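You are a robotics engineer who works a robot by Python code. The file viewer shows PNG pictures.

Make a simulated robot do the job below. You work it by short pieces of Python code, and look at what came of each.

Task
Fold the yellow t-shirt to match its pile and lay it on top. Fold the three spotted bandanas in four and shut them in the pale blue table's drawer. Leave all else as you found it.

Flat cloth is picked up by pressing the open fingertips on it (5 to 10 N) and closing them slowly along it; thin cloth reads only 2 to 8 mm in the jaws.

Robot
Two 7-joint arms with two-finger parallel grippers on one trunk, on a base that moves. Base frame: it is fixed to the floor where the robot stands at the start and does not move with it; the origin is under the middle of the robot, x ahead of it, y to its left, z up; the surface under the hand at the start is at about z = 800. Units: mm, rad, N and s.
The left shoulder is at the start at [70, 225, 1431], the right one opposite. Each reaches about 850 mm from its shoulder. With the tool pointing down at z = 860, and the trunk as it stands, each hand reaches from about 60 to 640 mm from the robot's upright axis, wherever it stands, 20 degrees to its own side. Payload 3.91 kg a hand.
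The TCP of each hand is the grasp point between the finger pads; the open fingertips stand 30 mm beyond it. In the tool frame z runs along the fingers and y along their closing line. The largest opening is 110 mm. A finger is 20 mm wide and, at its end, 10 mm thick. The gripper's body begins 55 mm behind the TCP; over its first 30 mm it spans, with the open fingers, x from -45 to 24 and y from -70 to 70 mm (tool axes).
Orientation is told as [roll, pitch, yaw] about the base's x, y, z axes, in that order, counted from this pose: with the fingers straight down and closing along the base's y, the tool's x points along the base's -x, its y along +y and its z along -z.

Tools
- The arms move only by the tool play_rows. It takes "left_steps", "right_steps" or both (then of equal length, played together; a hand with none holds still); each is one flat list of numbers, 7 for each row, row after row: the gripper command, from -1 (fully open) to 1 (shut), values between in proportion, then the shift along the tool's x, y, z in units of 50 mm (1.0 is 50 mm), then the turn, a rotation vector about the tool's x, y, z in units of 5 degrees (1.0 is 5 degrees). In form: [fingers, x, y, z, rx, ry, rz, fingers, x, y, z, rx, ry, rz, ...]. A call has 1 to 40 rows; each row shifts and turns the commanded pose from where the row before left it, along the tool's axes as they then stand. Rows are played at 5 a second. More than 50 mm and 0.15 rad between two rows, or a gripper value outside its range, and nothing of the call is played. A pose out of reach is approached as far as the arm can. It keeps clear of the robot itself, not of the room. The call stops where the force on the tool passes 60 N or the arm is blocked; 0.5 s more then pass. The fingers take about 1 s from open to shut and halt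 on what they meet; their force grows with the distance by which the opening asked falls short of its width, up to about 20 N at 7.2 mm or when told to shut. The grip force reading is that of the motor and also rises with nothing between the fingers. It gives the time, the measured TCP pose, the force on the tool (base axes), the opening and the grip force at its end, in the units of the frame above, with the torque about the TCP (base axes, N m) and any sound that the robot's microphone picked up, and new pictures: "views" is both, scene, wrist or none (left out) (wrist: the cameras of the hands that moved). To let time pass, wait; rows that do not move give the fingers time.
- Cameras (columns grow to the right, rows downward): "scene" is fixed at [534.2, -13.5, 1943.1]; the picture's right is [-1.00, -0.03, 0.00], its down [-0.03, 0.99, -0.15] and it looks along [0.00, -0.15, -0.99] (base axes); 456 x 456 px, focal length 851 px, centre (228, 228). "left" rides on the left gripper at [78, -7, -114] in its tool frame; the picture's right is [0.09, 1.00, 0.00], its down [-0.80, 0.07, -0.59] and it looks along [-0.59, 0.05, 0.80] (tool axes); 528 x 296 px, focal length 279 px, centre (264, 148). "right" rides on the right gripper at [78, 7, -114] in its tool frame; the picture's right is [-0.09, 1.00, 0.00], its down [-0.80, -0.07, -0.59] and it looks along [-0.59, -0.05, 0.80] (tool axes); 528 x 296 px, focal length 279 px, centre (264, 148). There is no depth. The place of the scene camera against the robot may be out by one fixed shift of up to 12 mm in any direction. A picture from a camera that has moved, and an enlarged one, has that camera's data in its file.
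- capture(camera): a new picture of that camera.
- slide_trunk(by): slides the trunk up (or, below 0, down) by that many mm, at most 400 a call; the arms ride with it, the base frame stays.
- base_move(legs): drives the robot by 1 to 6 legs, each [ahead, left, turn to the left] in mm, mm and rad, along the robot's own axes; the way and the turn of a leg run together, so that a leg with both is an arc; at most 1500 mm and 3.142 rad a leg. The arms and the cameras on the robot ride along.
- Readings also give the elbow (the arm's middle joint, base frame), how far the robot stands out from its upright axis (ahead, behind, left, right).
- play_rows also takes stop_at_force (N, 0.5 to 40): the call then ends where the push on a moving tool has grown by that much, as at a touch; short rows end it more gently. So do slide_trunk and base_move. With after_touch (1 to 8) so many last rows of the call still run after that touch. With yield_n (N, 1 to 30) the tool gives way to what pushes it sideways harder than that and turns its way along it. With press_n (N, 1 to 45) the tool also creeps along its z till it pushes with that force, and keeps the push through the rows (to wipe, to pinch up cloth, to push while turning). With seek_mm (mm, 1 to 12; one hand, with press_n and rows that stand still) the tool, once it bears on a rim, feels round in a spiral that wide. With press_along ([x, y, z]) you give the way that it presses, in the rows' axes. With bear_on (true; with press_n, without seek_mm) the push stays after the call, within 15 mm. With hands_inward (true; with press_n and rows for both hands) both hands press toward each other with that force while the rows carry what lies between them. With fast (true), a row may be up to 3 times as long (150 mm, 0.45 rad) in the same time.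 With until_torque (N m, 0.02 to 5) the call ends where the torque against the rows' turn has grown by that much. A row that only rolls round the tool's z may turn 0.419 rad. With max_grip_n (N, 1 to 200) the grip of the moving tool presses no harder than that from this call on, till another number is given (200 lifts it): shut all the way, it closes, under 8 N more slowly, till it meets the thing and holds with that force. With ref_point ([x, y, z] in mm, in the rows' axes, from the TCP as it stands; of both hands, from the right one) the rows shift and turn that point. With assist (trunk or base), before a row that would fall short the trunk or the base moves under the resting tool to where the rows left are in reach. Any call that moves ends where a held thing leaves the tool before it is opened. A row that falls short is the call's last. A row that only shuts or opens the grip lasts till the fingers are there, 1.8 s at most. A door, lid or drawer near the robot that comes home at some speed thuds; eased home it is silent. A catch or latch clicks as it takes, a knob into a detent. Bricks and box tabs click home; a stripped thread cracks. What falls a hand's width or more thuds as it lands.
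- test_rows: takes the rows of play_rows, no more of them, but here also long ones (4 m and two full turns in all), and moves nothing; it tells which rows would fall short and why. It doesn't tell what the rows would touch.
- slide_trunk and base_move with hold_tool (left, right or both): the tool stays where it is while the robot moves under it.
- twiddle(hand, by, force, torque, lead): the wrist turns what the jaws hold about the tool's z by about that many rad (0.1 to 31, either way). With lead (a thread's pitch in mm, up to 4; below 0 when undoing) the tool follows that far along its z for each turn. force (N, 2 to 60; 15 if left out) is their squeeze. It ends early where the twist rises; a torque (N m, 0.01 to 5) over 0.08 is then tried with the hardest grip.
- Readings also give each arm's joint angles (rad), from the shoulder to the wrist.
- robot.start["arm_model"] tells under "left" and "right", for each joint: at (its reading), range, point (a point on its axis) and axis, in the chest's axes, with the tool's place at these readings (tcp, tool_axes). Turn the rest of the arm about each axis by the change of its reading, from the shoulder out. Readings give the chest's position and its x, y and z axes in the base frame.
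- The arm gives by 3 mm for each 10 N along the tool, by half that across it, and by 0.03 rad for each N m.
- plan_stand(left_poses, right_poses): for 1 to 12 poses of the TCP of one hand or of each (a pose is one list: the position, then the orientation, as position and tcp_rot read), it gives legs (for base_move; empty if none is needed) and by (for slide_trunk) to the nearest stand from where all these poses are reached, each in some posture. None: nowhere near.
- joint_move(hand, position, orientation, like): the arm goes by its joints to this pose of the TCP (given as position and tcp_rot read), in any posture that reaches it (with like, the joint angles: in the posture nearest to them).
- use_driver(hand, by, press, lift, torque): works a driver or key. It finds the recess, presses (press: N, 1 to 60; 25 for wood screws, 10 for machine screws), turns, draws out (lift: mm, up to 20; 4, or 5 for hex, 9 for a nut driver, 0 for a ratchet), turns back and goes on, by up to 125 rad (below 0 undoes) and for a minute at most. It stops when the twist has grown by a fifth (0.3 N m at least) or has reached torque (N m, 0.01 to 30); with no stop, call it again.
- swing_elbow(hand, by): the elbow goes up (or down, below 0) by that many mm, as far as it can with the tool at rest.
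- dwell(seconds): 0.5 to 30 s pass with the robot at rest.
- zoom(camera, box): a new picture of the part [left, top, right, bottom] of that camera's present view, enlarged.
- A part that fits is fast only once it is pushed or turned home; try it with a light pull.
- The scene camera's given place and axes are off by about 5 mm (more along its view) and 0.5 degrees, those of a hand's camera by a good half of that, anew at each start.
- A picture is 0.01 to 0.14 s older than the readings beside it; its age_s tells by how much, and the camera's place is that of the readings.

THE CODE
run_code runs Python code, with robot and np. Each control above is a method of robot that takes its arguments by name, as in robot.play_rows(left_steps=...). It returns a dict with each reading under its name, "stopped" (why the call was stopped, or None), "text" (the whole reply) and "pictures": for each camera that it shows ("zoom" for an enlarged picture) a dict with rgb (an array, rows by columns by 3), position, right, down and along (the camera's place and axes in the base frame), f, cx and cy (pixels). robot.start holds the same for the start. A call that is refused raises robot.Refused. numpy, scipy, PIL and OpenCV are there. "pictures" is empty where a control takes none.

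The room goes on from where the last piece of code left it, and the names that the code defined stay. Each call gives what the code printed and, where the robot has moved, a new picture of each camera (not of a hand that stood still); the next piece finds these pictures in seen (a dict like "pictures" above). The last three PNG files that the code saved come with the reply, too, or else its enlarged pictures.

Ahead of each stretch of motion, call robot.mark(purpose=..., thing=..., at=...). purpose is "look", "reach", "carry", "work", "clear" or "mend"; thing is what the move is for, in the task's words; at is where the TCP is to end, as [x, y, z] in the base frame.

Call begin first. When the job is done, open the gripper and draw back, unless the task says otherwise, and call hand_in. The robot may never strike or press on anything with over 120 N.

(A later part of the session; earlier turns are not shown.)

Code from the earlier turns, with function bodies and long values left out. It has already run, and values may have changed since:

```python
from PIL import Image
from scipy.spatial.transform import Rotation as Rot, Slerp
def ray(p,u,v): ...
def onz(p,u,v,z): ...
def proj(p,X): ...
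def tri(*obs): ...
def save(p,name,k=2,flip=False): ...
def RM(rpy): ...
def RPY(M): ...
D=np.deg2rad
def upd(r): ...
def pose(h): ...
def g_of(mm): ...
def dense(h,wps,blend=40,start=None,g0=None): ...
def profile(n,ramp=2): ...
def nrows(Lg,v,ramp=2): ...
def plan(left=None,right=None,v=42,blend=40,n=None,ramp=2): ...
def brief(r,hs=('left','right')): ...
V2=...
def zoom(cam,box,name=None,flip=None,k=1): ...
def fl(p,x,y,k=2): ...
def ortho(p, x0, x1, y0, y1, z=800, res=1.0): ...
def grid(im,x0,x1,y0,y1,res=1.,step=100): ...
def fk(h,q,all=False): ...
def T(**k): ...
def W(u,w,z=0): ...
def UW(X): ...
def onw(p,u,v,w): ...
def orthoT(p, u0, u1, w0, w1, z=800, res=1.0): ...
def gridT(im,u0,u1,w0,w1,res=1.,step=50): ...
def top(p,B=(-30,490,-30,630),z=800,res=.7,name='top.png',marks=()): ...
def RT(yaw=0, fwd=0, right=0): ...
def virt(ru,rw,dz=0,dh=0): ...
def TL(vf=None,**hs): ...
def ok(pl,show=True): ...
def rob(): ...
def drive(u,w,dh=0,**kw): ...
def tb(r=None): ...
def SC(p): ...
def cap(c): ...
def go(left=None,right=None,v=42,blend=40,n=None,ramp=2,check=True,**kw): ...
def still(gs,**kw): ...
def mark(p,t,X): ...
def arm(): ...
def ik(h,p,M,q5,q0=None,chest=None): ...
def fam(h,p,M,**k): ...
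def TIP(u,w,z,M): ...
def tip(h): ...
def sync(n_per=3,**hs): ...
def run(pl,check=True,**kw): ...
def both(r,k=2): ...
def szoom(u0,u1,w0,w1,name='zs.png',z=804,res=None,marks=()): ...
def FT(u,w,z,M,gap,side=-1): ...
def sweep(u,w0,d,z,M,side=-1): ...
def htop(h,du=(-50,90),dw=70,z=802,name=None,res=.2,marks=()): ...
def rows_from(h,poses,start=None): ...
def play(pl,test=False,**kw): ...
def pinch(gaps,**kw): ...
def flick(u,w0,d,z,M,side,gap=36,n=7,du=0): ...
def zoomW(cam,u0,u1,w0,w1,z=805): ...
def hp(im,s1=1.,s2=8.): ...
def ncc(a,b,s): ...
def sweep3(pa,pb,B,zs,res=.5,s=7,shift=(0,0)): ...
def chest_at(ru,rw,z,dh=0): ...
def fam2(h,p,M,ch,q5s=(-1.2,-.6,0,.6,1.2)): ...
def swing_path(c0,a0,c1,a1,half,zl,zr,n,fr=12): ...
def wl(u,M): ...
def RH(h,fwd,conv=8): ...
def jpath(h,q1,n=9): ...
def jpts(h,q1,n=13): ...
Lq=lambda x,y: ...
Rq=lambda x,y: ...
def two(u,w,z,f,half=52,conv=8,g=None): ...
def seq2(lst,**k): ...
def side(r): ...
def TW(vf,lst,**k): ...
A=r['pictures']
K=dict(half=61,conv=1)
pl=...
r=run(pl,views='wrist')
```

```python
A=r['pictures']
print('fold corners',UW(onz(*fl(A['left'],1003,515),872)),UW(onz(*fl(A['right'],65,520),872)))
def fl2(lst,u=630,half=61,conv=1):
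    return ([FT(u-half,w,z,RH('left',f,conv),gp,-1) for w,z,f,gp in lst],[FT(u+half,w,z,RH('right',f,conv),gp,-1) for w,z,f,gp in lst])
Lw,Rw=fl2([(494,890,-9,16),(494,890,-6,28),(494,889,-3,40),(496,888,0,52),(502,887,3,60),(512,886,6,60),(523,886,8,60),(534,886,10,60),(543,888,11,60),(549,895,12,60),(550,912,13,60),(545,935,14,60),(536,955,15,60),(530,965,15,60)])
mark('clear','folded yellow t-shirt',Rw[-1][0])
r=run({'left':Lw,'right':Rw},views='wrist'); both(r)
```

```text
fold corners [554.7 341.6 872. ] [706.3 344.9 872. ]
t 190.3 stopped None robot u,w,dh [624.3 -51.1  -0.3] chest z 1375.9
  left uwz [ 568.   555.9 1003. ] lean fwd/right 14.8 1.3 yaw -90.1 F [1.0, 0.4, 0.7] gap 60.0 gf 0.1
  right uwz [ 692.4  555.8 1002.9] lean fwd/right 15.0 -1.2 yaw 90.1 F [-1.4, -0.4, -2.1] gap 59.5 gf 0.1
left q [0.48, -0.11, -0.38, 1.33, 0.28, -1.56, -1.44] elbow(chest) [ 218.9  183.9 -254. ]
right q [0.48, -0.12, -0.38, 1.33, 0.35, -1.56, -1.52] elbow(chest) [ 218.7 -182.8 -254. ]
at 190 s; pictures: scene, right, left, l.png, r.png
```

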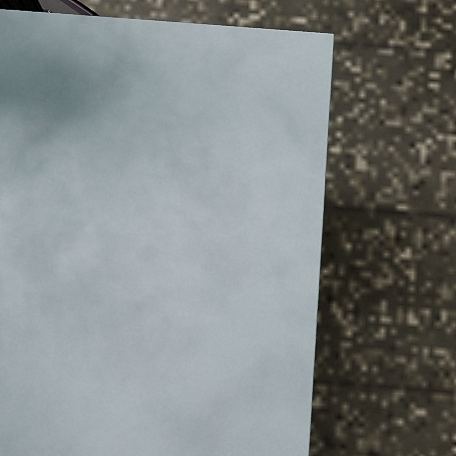

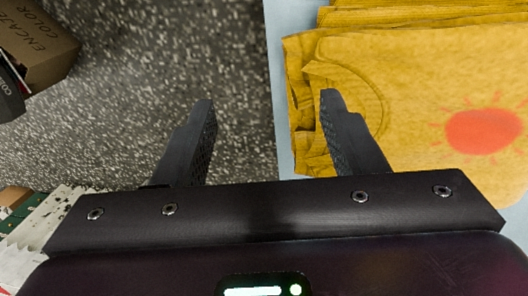

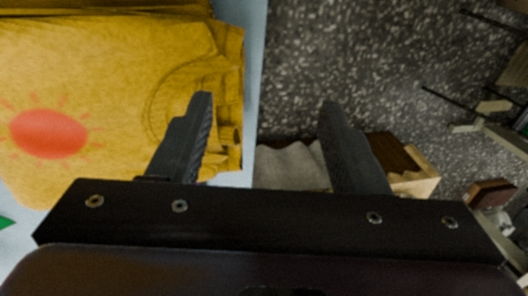

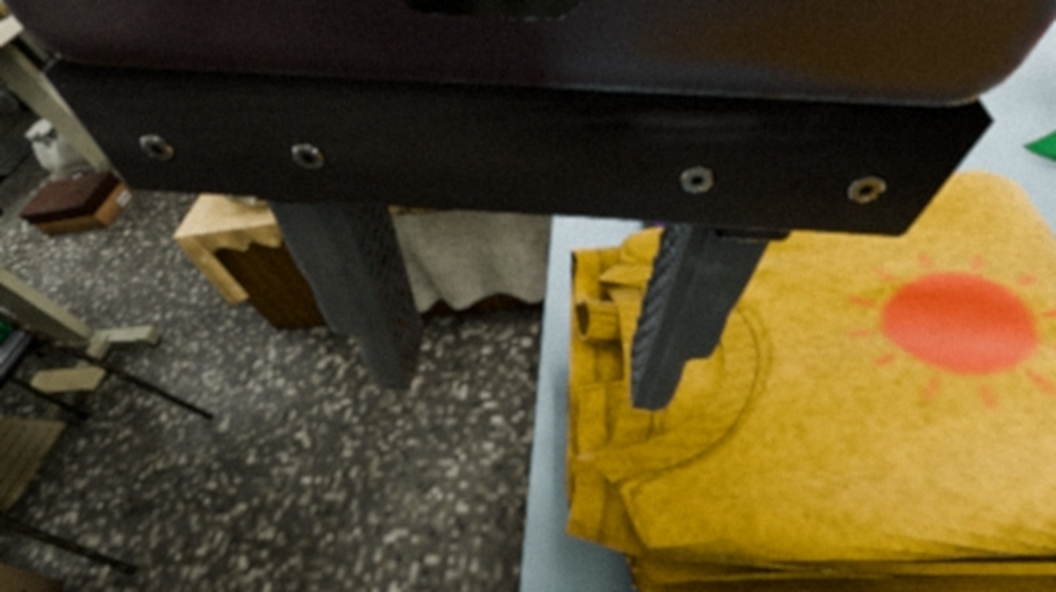

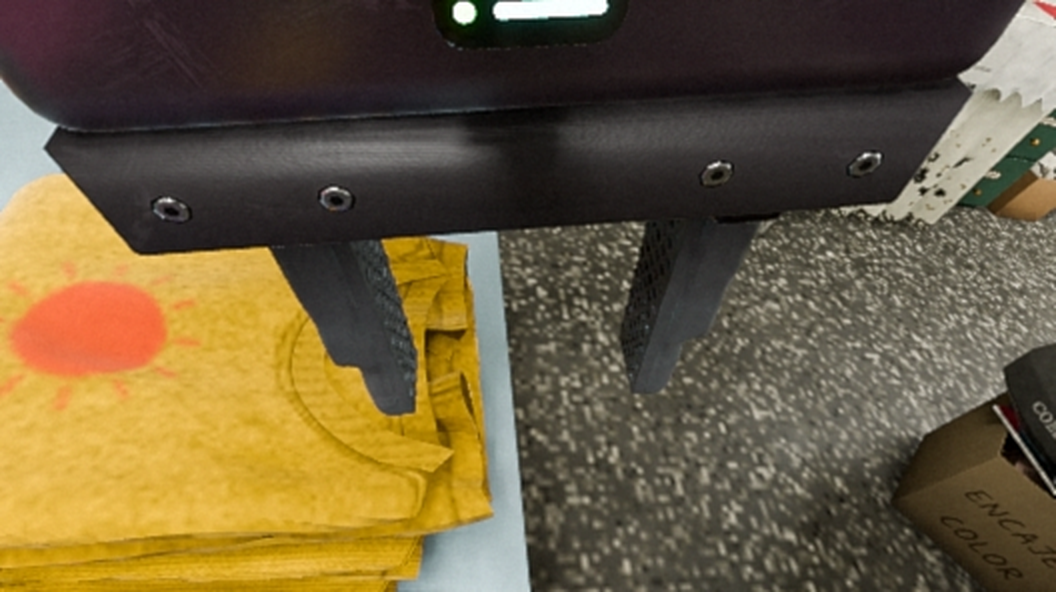

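```python
A=r['pictures']
for n,a,b in (('hemL',(568,535),(467,245)),('hemR',(573,252),(492,515)),('collarR',(597,272),(452,455)),('sun',(960,322),(88,328)),('neck',(773,355),(277,365))):
    X,e=tri(fl(A['left'],*a),fl(A['right'],*b)); print(n,UW(X),np.round(e,1))
g=g_of(45)
pl=plan(left=[(W(550,400,1030),RT(-90,12),g),(W(535,235,1020),RT(-90,8),g)],right=[(W(740,400,1030),RT(90,12),g),(W(770,235,1020),RT(90,8),g)],v=38,blend=60)
if ok(pl):
    mark('reach','red spotted bandana',W(535,235,1020))
    r=run(pl,views='wrist'); A=r['pictures']
    B=(490,800,50,620)
    Image.fromarray(np.concatenate([gridT(orthoT(A[h],*B,z=830,res=.6),*B,res=.6) for h in ('left','right')],1)).save('st.png')
```

```text
hemL [550.1 568.2 876.9] [1.3 1.3]
hemR [703.2 573.1 879.6] [0.4 0.4]
collarR [680.4 556.9 886.3] [1.5 1.5]
sun [631.8 410.  890.7] [0.1 0.1]
neck [632.9 478.4 871.3] [0. 0.]
    11 rows: every row is in reach
t 192.9 stopped None robot u,w,dh [624.3 -51.   -0.3] chest z 1376.5
  left uwz [ 534.3  234.4 1019.5] lean fwd/right 8.3 -0.1 yaw -90.2 F [1.1, 0.0, 0.6] gap 46.1 gf 0.1
  right uwz [ 769.6  234.6 1019.3] lean fwd/right 8.3 0.1 yaw 90.1 F [-1.2, 0.5, 0.2] gap 46.6 gf 0.0
left q [-0.13, 0.52, -0.85, 2.38, 0.44, -1.83, -1.03] elbow(chest) [  47.   361.9 -266.5]
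right q [-0.33, 0.53, -0.62, 2.45, 0.52, -1.78, -1.3] elbow(chest) [  -0.8 -367.2 -255.4]
at 193 s; pictures: scene, right, left, st.png
```

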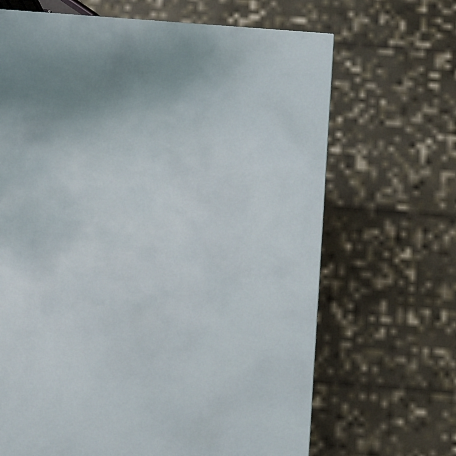

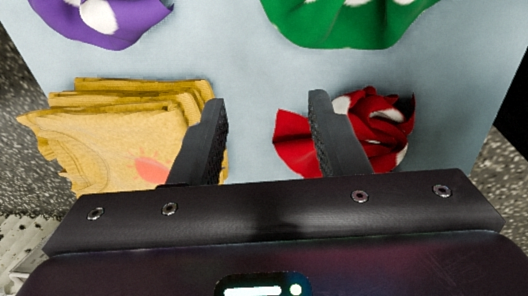

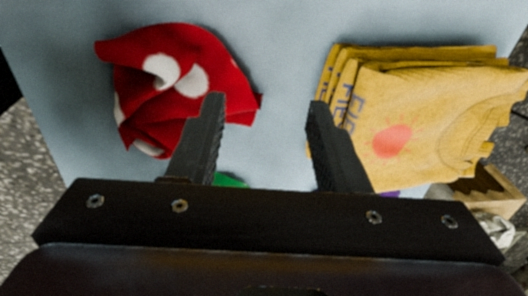

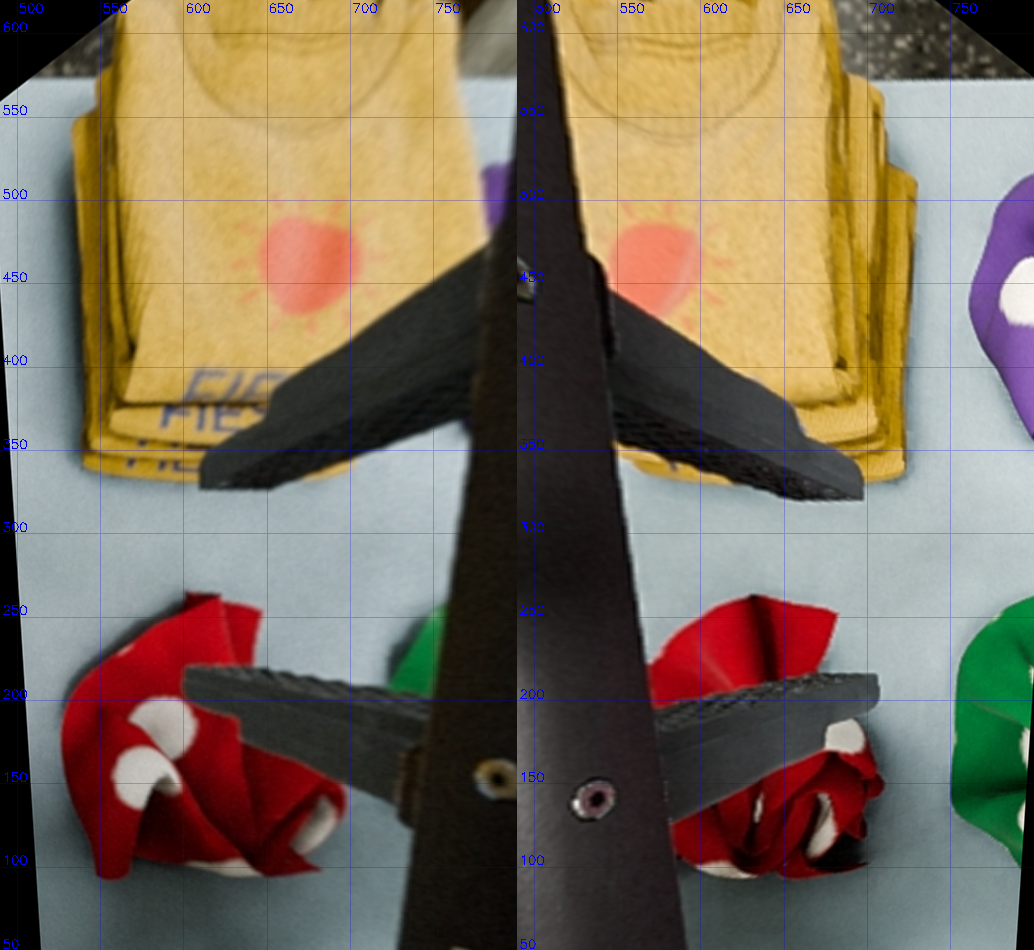

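```python
zl=zoom('left',[85,10,275,170],'zl.png',k=2); zr=zoom('right',[260,75,430,190],'zr.png',k=2)
```

```text
at 193 s; pictures: zl.png, zr.png
```

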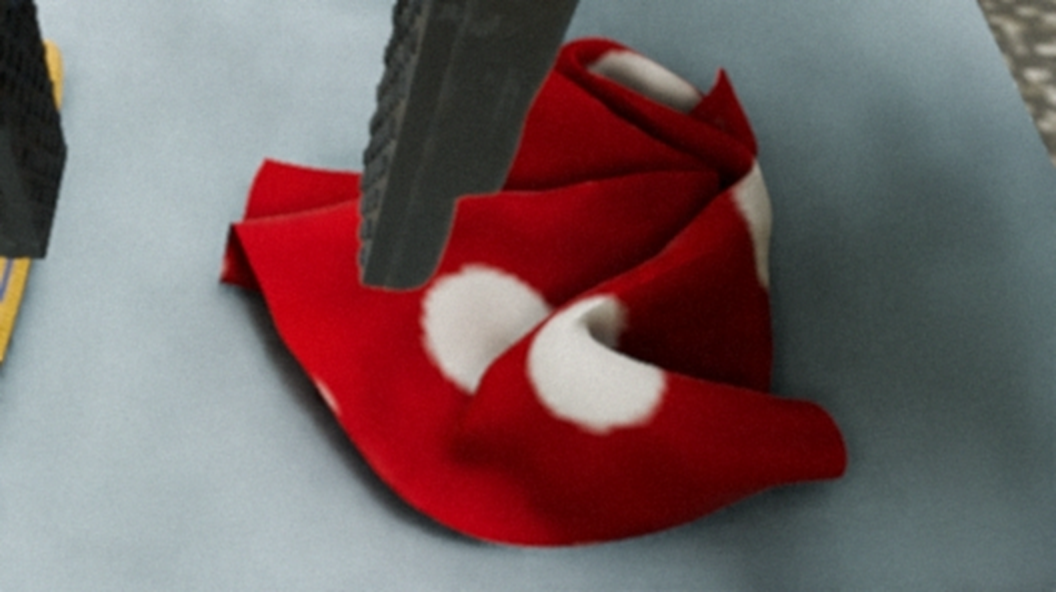

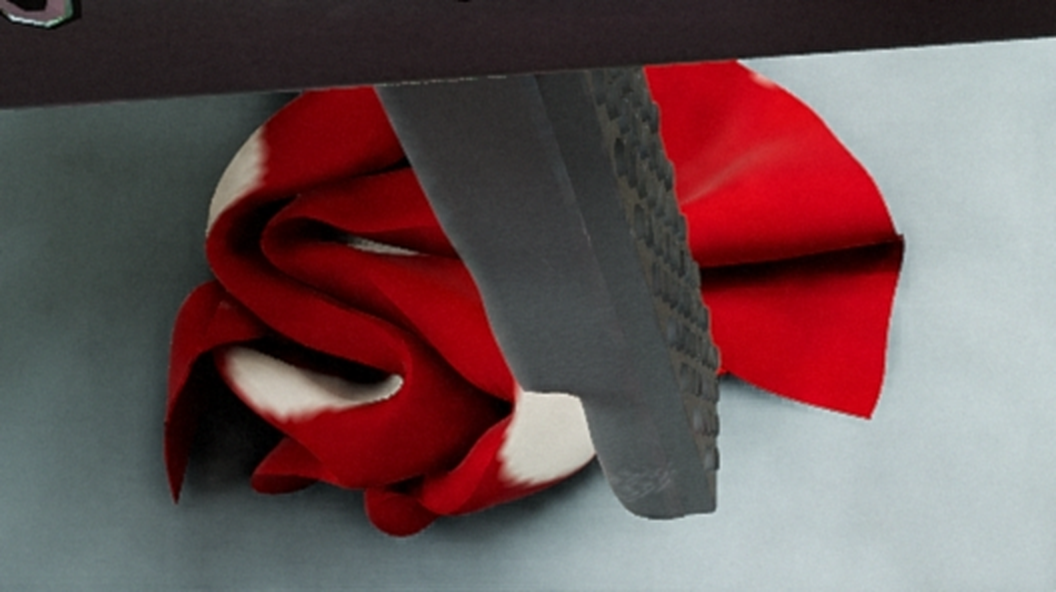

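```python
for n,a,b in (('flat corner',(266,160),(872,417)),('raised corner',(722,68),(177,503)),('pleat top',(232,225),(902,236)),('spot top',(590,66),(402,380)),):
    X,e=tri(fl(zl,*a),fl(zr,*b)); print(n,UW(X),np.round(e,1))
print('flat edge',UW(onz(*fl(zr,722,373),803)),UW(onz(*fl(zr,890,270),803)))
im=Image.fromarray(V2['right']['rgb']).rotate(180).crop((200,195,300,280)).resize((1000,850),Image.BICUBIC); im.save('old.png')
z2=zoom('right',[340,80,430,140],'zr2.png',k=2); z3=zoom('left',[100,95,190,165],'zl2.png',k=2)
```

```text
flat corner [666.1 257.2 800.6] [0.5 0.5]
raised corner [694.3  95.1 815.2] [2.1 2.1]
pleat top [624.8 264.5 824.6] [0.1 0.1]
spot top [677.5 145.2 840.2] [1.5 1.5]
flat edge [654.1 217.8 803. ] [621.  264.1 803. ]
at 193 s; pictures: old.png, zr2.png, zl2.png
```

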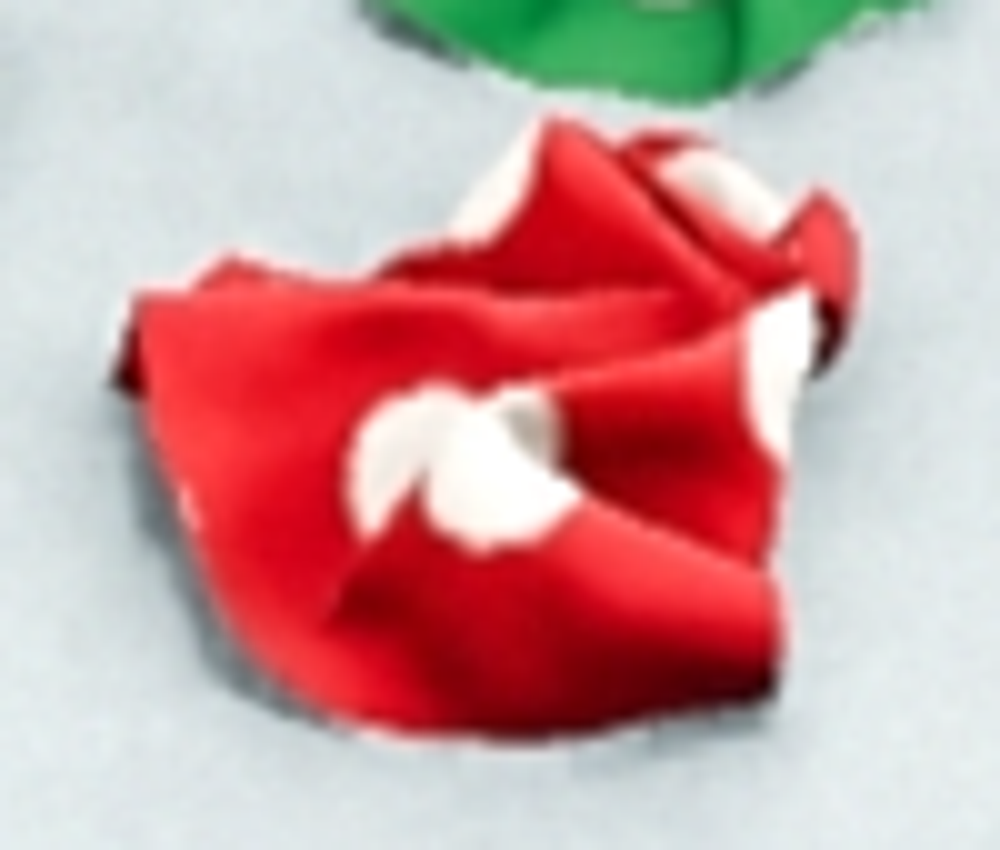

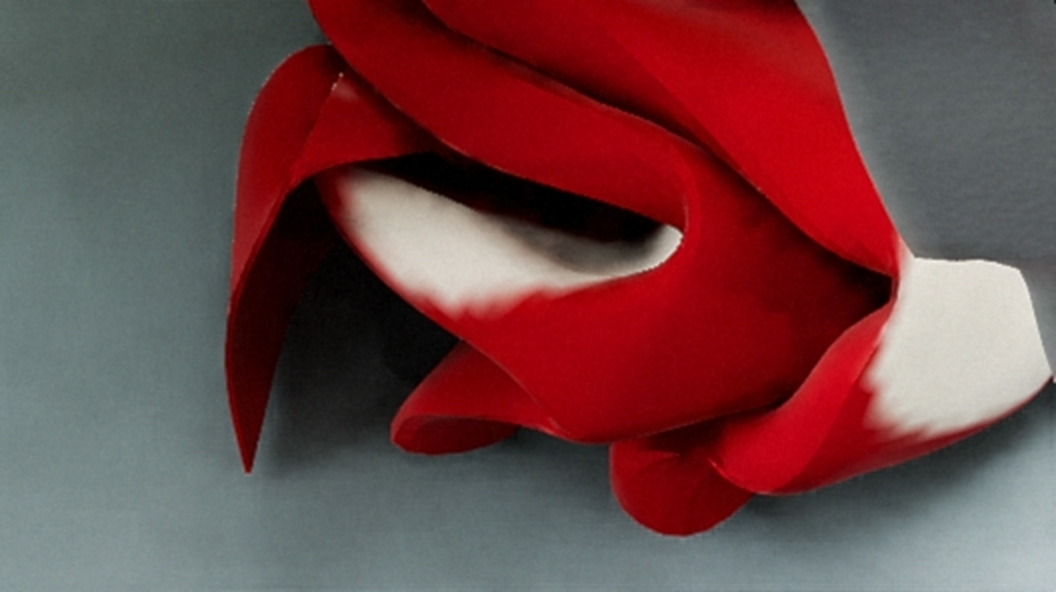

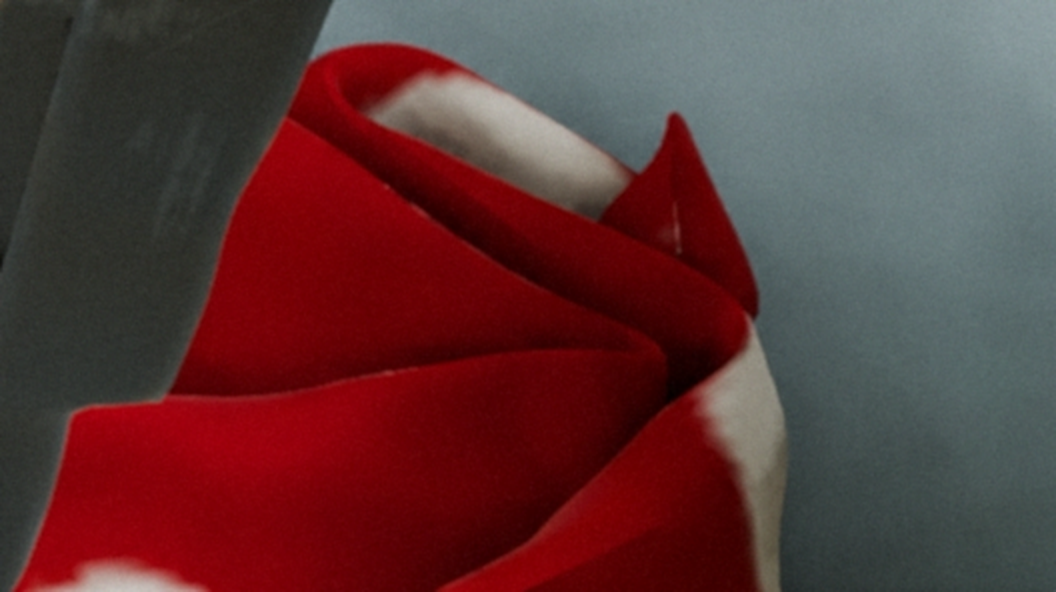

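```python
mark('reach','red spotted bandana',W(690,100,915))
r=drive(650,-230)
pl=plan(left=[TIP(622,235,900,RT(-90,0,8))+(g_of(42),)],right=[TIP(712,100,895,RT(90,0,-12))+(g_of(32),)],v=36)
if ok(pl):
    r=run(pl,views='wrist')
    zl=zoom('left',[150,0,400,150],'zl.png',k=2); zr=zoom('right',[140,0,390,150],'zr.png',k=2)
```

```text
t 194.2 stopped None robot u,w,dh [ 651.4 -233.2   -0.2] chest z 1376.5
  left uwz [ 559.3   49.5 1020.9] lean fwd/right 8.6 -0.1 yaw -90.0 F [1.4, -0.2, 0.4] gap 46.1 gf 0.0
  right uwz [ 794.5   50.6 1020.6] lean fwd/right 8.5 0.1 yaw 90.3 F [-0.3, -0.9, -2.1] gap 46.6 gf 0.1
    8 rows: left hand would fall short: row 8 (row 8: the arm would meet the robot's body; short by 8.0 mm and 0.0 rad; another posture of the arm reaches the last pose)
at 194 s; pictures: scene, right, left
```

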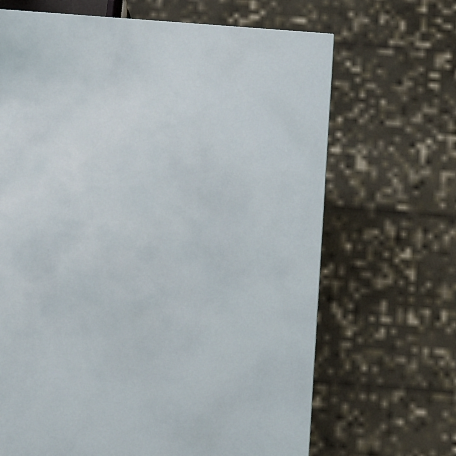

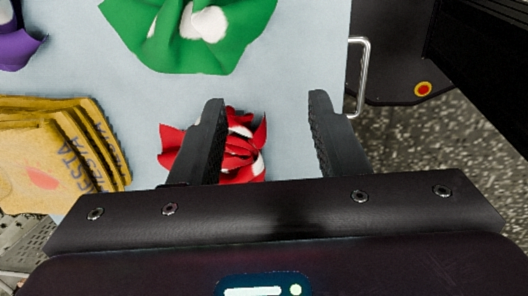

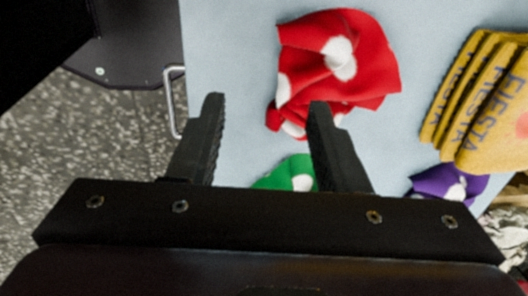

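```python
MB=RT(90,0,-33)
pl=plan(right=[TIP(712,96,865,MB)+(g_of(28),)],v=36)
if ok(pl):
    mark('reach','red spotted bandana',W(700,96,835))
    r=run(pl,views='wrist')
    zr=zoom('right',[170,0,370,150],'zr.png',k=2); zl=zoom('left',[245,80,335,150],'zl.png',k=2)
```

```text
8 rows: right hand would fall short: row 6, 7 (row 6: the arm would meet the robot's body; short by 25.0 mm and 0.105 rad; another posture of the arm reaches the last pose)
at 194 s; pictures: scene
```

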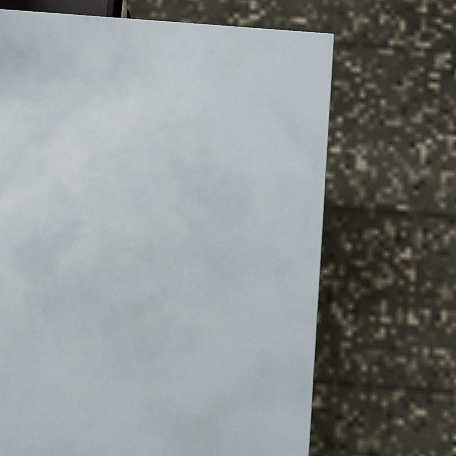

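```python
ch=chest_at(651,-233,1376)
for lean in (-10,-20,-33):
    print(lean); fam2('right',*TIP(682,96,810,RT(90,0,lean)),ch,(-1.2,-.6,0,.6,1.2))
ch=chest_at(0,0,1376)
for lat,ah,z,lean in ((100,400,810,70),(200,400,810,70),(100,300,810,70),(0,400,850,45),(0,400,900,70),(100,450,900,90)):
    print('left',lat,ah,z,lean); fam2('left',*TIP(-lat,ah,z,RT(-90,0,lean)),ch,(-1.2,-.6,0,.6,1.2))
```

```text
-10
   q5 -1.2: q1 0.15 q2 0.33 q4 1.59 q6 -1.05 q7 0.34 | q5 -0.6: q1 -0.23 q2 0.02 q4 1.69 q6 -1.38 q7 -0.65 | q5 0.0: q1 -0.31 q2 -0.06 q4 1.72 q6 -1.40 q7 -1.23 | q5 0.6: q1 -0.31 q2 -0.17 q4 1.69 q6 -1.38 q7 -1.82 | q5 1.2: q1 -0.24 q2 -0.66 q4 1.59 q6 -1.05 q7 -2.81 X
-20
   q5 -1.2: q1 -0.08 q2 0.17 q4 1.60 q6 -1.05 q7 -0.05 X | q5 -0.6: q1 -0.34 q2 -0.22 q4 1.71 q6 -1.34 q7 -1.01 | q5 0.0: q1 -0.39 q2 -0.34 q4 1.74 q6 -1.37 q7 -1.62 | q5 0.6: q1 -0.36 q2 -0.48 q4 1.71 q6 -1.34 q7 -2.23 X | q5 1.2: q1 -0.05 q2 -0.88 q4 1.60 q6 -1.05 q7 3.09 X
-33
   q5 -1.2: q1 -0.15 q2 0.17 q4 1.57 q6 -0.81 q7 -0.22 | q5 -0.6: q1 -0.28 q2 -0.61 q4 1.67 q6 -1.43 q7 -1.54 X | q5 0.0: q1 -0.29 q2 -0.68 q4 1.70 q6 -1.45 q7 -2.09 X | q5 0.6: q1 -0.21 q2 -0.73 q4 1.67 q6 -1.43 q7 -2.64 X | q5 1.2: q1 0.10 q2 -0.86 q4 1.56 q6 -1.28 q7 2.92 X
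left 100 400 810 70
   q5 -1.2: q1 0.48 q2 0.47 q4 0.65 q6 0.68 q7 -0.42 | q5 -0.6: q1 0.57 q2 0.64 q4 0.94 q6 0.91 q7 0.12 | q5 0.0: q1 0.48 q2 -0.41 q4 1.01 q6 -1.87 q7 -2.55 X | q5 0.6: q1 0.46 q2 -0.36 q4 0.94 q6 -1.88 q7 -3.02 X | q5 1.2: q1 0.53 q2 -0.21 q4 0.65 q6 -1.88 q7 2.73
left 200 400 810 70
   q5 -1.2: q1 0.72 q2 0.35 q4 0.13 q6 1.43 q7 -0.52 | q5 -0.6: q1 0.66 q2 0.70 q4 0.75 q6 1.18 q7 0.07 | q5 0.0: q1 0.50 q2 -0.16 q4 0.85 q6 -1.96 q7 -2.58 | q5 0.6: q1 0.49 q2 -0.10 q4 0.75 q6 -1.97 q7 -3.07 X | q5 1.2: q1 0.68 q2 0.20 q4 0.13 q6 -1.70 q7 2.62
left 100 300 810 70
   q5 -1.2: q1 0.04 q2 0.58 q4 1.09 q6 0.44 q7 -0.42 | q5 -0.6: q1 0.27 q2 0.82 q4 1.26 q6 0.74 q7 0.02 | q5 0.0: q1 0.32 q2 -0.57 q4 1.31 q6 -1.99 q7 -2.70 X | q5 0.6: q1 0.20 q2 -0.50 q4 1.26 q6 -2.03 q7 -3.13 X | q5 1.2: q1 0.13 q2 -0.34 q4 1.09 q6 -2.18 q7 2.72 X
left 0 400 850 45
   q5 -1.2: q1 0.16 q2 0.31 q4 1.38 q6 -0.41 q7 -0.02 | q5 -0.6: q1 0.08 q2 -0.74 q4 1.51 q6 -1.59 q7 -1.66 X | q5 0.0: q1 0.04 q2 -0.76 q4 1.55 q6 -1.59 q7 -2.14 X | q5 0.6: q1 0.08 q2 -0.74 q4 1.51 q6 -1.59 q7 -2.62 X | q5 1.2: q1 0.22 q2 -0.71 q4 1.38 q6 -1.56 q7 3.12 X
left 0 400 900 70
   q5 -1.2: q1 0.19 q2 0.42 q4 1.28 q6 0.19 q7 -0.09 | q5 -0.6: q1 0.51 q2 0.72 q4 1.42 q6 0.53 q7 0.32 | q5 0.0: q1 0.44 q2 -0.82 q4 1.46 q6 -1.92 q7 -2.41 X | q5 0.6: q1 0.32 q2 -0.73 q4 1.42 q6 -1.95 q7 -2.82 X | q5 1.2: q1 0.25 q2 -0.56 q4 1.28 q6 -2.08 q7 3.05 X
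left 100 450 900 90
   q5 -1.2: q1 0.80 q2 0.26 q4 0.23 q6 1.65 q7 -0.42 | q5 -0.6: q1 0.68 q2 0.57 q4 0.77 q6 1.34 q7 0.18 | q5 0.0: q1 0.67 q2 -0.32 q4 0.86 q6 -2.11 q7 -2.47 X | q5 0.6: q1 0.61 q2 -0.26 q4 0.77 q6 -2.15 q7 -2.96 X | q5 1.2: q1 0.71 q2 -0.01 q4 0.23 q6 -2.13 q7 2.72 X
at 194 s; pictures: none, as the robot has not moved
```

```python
MB=RT(90,0,-6)
pl=plan(right=[TIP(700,96,875,MB)+(g_of(30),)],v=36)
if ok(pl):
    mark('reach','red spotted bandana',W(685,96,835))
    r=run(pl,views='wrist')
    zr=zoom('right',[170,0,370,150],'zr.png',k=2); zl=zoom('left',[245,80,335,150],'zl.png',k=2)
```

```text
7 rows: every row is in reach
t 196.7 stopped None robot u,w,dh [ 651.2 -233.7   -0.2] chest z 1376.5
  left uwz [ 557.7   53.7 1019.4] lean fwd/right 8.2 -0.1 yaw -90.0 F [0.9, -0.5, 0.5] gap 46.1 gf 0.1
  right uwz [702.3  99.7 903.8] lean fwd/right -0.3 -5.9 yaw 89.9 F [-0.7, -0.2, 1.6] gap 30.5 gf 0.0
left q [-0.13, 0.52, -0.85, 2.38, 0.44, -1.84, -1.03] elbow(chest) [  46.7  361.  -266.2]
right q [-0.23, 0.07, -0.58, 1.9, 0.47, -1.62, -1.46] elbow(chest) [  15.7 -236.6 -295.6]
at 197 s; pictures: scene, right, left, zr.png, zl.png
```

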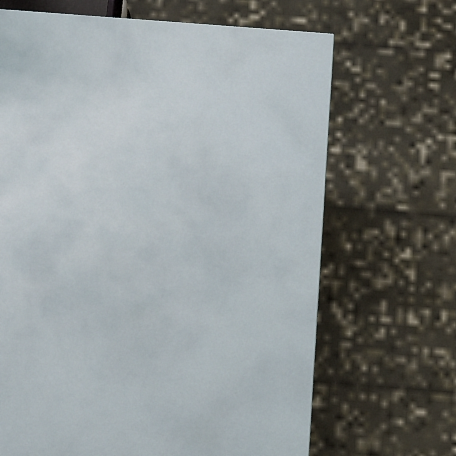

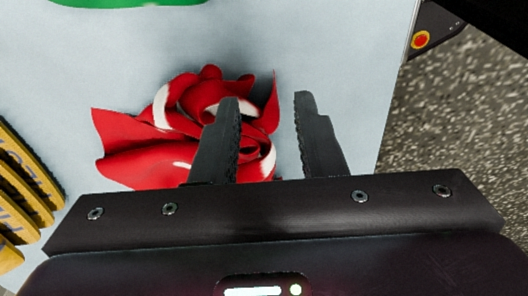

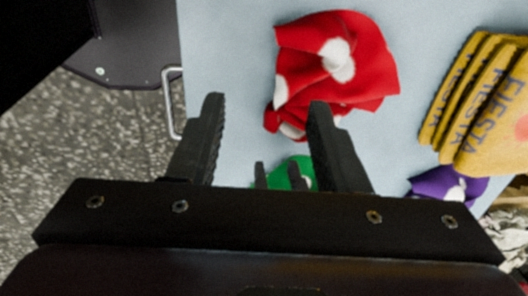

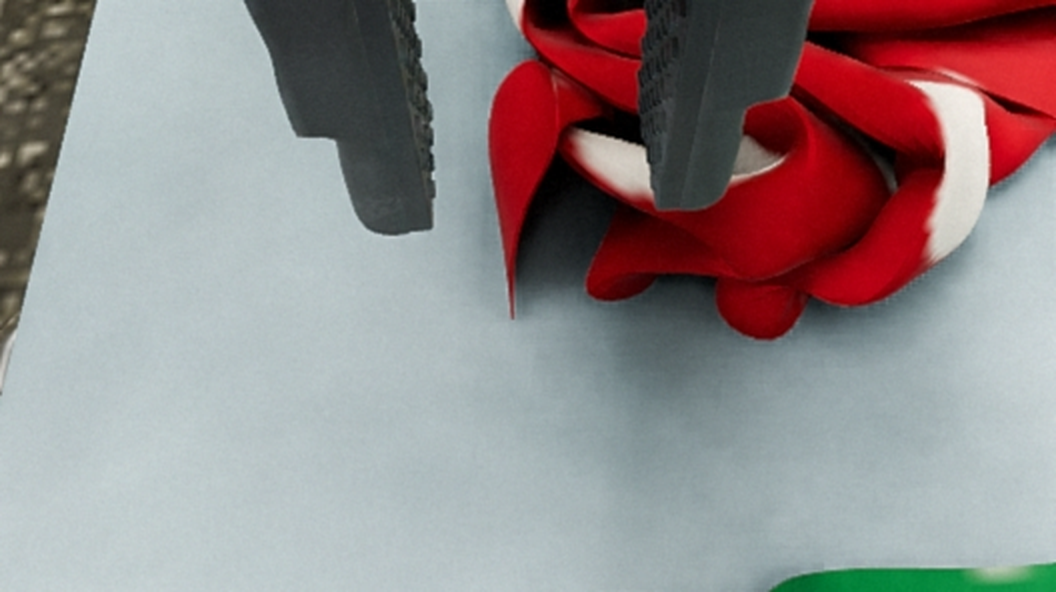

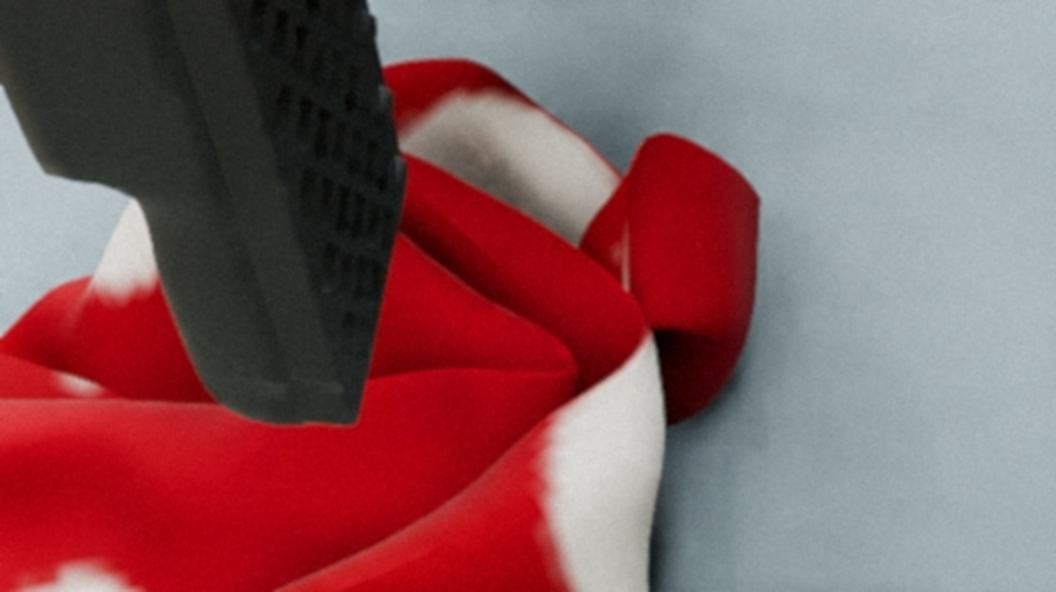

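```python
print([k for k in robot.capture(camera='scene').keys()][:12])
X,e=tri(fl(z2,248,472),fl(zr,513,318),fl(zl,757,200)); print('tip',UW(X),np.round(e,1))
X,e=tri(fl(z2,248,472),fl(zr,513,318)); print('tip',UW(X),np.round(e,1))
X,e=tri(fl(z2,340,75),fl(zr,553,70),fl(zl,628,290)); print('crease',UW(X),np.round(e,1))
X,e=tri(fl(z2,392,435),fl(zr,587,285)); print('pleat',UW(X),np.round(e,1))
X,e=tri(fl(z2,318,180),fl(zr,562,148)); print('spot fold',UW(X),np.round(e,1))
```

```text
['stopped', 'text', 'taken', 'pictures']
tip [688.   92.9 802.7] [0.8 1.  1.3]
tip [687.5  92.  801.4] [0.5 0.5]
crease [651.6 104.3 835.7] [1.3 0.8 1.3]
pleat [682.8 107.8 802.4] [1.1 1.1]
spot fold [667.4 103.8 833.5] [1. 1.]
at 197 s; pictures: none, as the robot has not moved
```

```python
g=g_of(22)
r=go(right=[TIP(712,87,830,MB)+(g,),TIP(708,86,805,MB)+(g,),TIP(676,86,804.5,MB)+(g,)],v=18,blend=12,views='wrist')
zr=zoom('right',[190,30,350,150],'zr.png',k=2)
```

```text
t 198.6 stopped None robot u,w,dh [ 651.3 -233.7   -0.2] chest z 1376.5
  left uwz [ 557.6   53.8 1019.4] lean fwd/right 8.2 0.0 yaw -90.0 F [0.9, -0.6, 0.6] gap 46.1 gf 0.1
  right uwz [679.2  86.4 834.3] lean fwd/right 0.0 -5.9 yaw 89.9 F [0.4, 0.5, -1.9] gap 22.6 gf 0.0
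at 199 s; pictures: scene, right, zr.png
```

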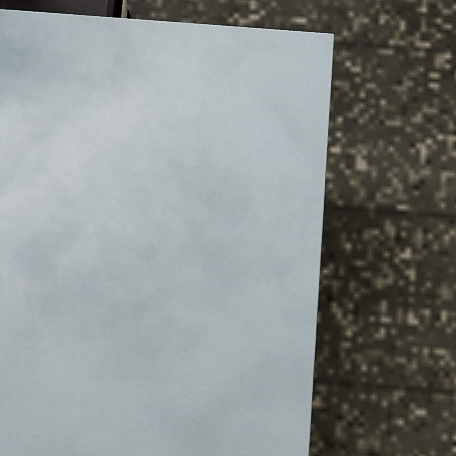

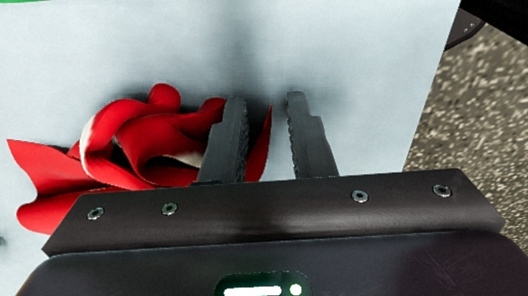

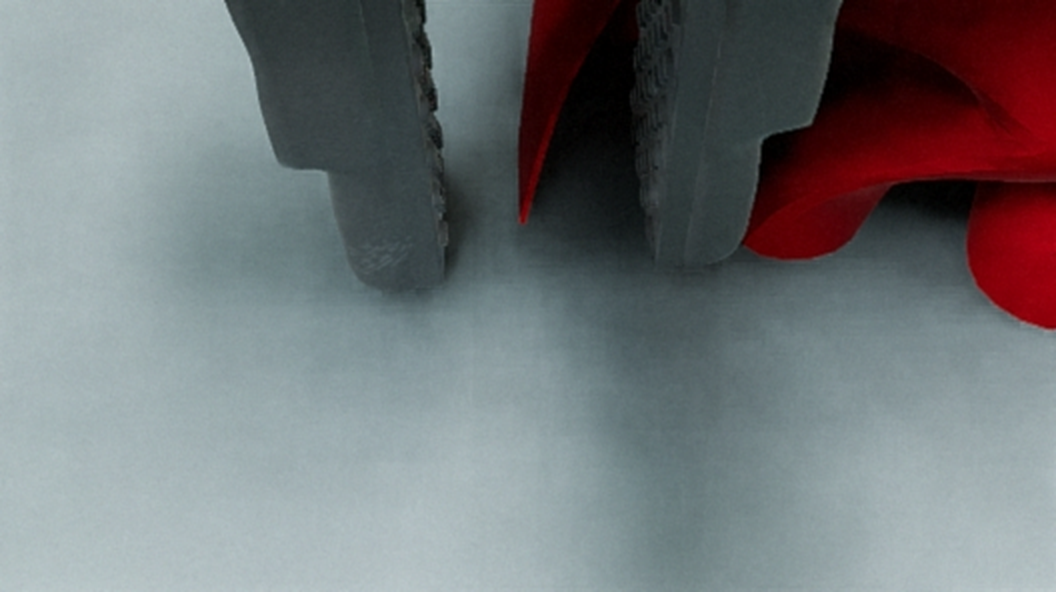

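```python
pl={'right':[TIP(673,83,804,MB)+(g_of(18),),TIP(669,82,803.5,MB)+(g_of(14),),TIP(667,82,803.5,MB)+(g_of(14),),TIP(667,83,803.5,MB)+(1,),TIP(667,83,803.5,MB)+(1,),TIP(667,83,803.5,MB)+(1,)]}
r=run(pl,views='wrist'); zr=zoom('right',[170,30,370,180],'zr.png',k=2)
```

```text
t 200.8 stopped None robot u,w,dh [ 651.3 -233.7   -0.2] chest z 1376.5
  left uwz [ 557.6   53.7 1019.4] lean fwd/right 8.2 0.0 yaw -90.0 F [0.9, -0.5, 0.5] gap 46.1 gf 0.2
  right uwz [670.1  82.8 833. ] lean fwd/right 0.2 -6.3 yaw 90.5 F [0.9, 0.8, -2.5] gap 1.9 gf 19.5
left q [-0.13, 0.52, -0.85, 2.38, 0.44, -1.84, -1.04] elbow(chest) [  46.8  360.9 -266.2]
right q [-0.27, -0.02, -0.58, 1.69, 0.43, -1.39, -1.46] elbow(chest) [   3.2 -207.4 -292.6]
at 201 s; pictures: scene, right, zr.png
```

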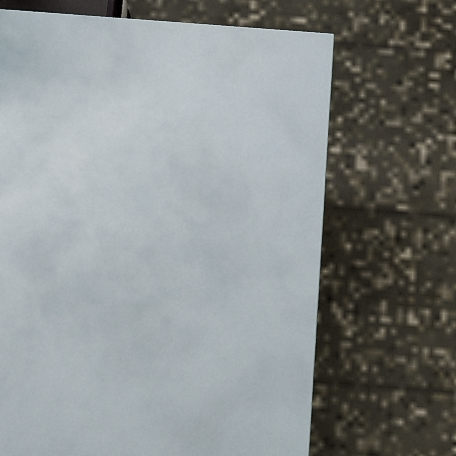

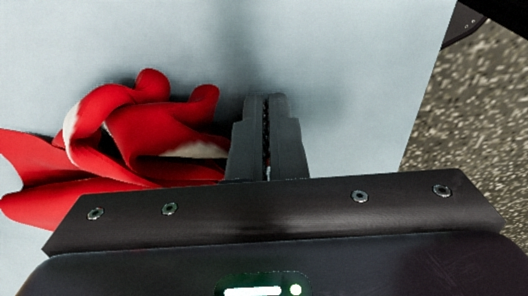

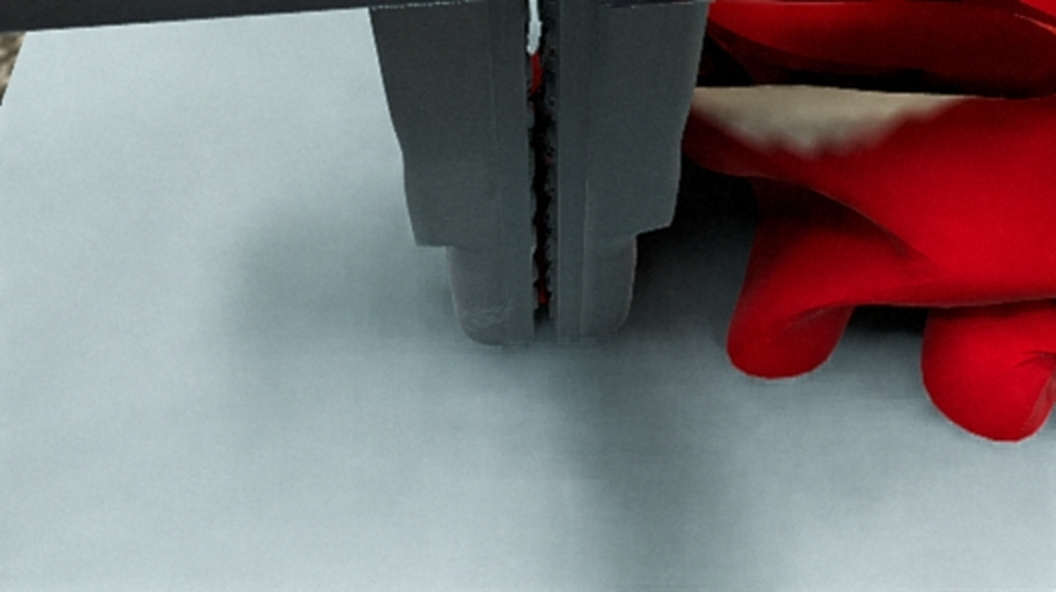

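```python
def RA(az,fwd,roll=0):
    """tool in the upright plane at azimuth az (deg, right of +w), fwd deg from straight down; roll 0: camera under/behind"""
    M=Rot.from_rotvec([0,0,-D(az)]).as_matrix()@RT(0,fwd); return M@Rot.from_rotvec([0,0,-D(roll)]).as_matrix()
ru,rw,_=rob()
Rw=[TIP(668,95,850,RT(90,0,-4)),TIP(680,150,970,RT(90,12,0)),TIP(720,215,1085,RT(90,32,0))]
Lw=[TIP(470,60,960,RT(-50,20,0))+(g_of(60),),TIP(520,70,900,RA(35,55))+(g_of(70),),TIP(540,80,880,RA(38,62))+(g_of(70),)]
pl=sync(5,left=Lw,right=Rw)
if ok(pl):
    mark('carry','red spotted bandana',Rw[-1][0])
    r=run(pl,views='wrist'); both(r)
```

```text
17 rows: every row is in reach
Traceback (most recent call last):
  File "code90", line 11, in <module>
    r=run(pl,views='wrist'); both(r)
  File "code28", line 18, in run
    r=play(pl,quiet=True,**kw); tb(r); arm(); return r
  File "code42", line 13, in play
    r=_play(pl,test=test,**kw)
  File "code3", line 60, in play
    r=upd(robot.play_rows(**{k:v[i*7:(i+40)*7] for k,v in st.items()},**kw))
          ~~~~~~~~~~~~~~~^^^^^^^^^^^^^^^^^^^^^^^^^^^^^^^^^^^^^^^^^^^^^^^^^^
Refused: row 7 steps farther than a row can; nothing moved
at 201 s; pictures: scene
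```

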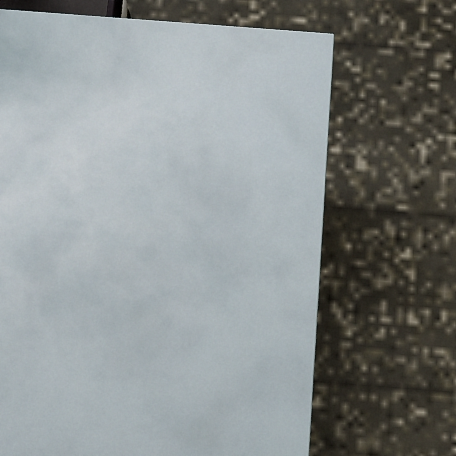

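```python
Lw=[TIP(470,60,960,RT(-50,20,0))+(g_of(60),),TIP(520,70,890,RA(38,62))+(g_of(70),)]
pl=plan(left=Lw,right=Rw,v=30,blend=60)
if ok(pl):
    r=run(pl,views='wrist'); both(r)
```

```text
20 rows: every row is in reach
t 206.4 stopped None robot u,w,dh [ 651.3 -233.7   -0.2] chest z 1376.6
  left uwz [504.3  49.  904.4] lean fwd/right 55.9 48.8 yaw -38.0 F [1.1, -1.8, -0.1] gap 69.1 gf 0.0
  right uwz [ 720.8  199.9 1110.3] lean fwd/right 31.7 -0.0 yaw 89.8 F [-2.3, -1.6, -2.6] gap 1.7 gf 20.2
left q [-0.88, 0.0, 0.22, 1.97, -0.77, -0.04, -0.22] elbow(chest) [-150.1  230.4 -206.8]
right q [0.35, 0.48, -0.95, 2.25, 0.55, -1.77, -1.08] elbow(chest) [ 174.4 -349.6 -252.4]
at 207 s; pictures: scene, right, left, l.png, r.png
```

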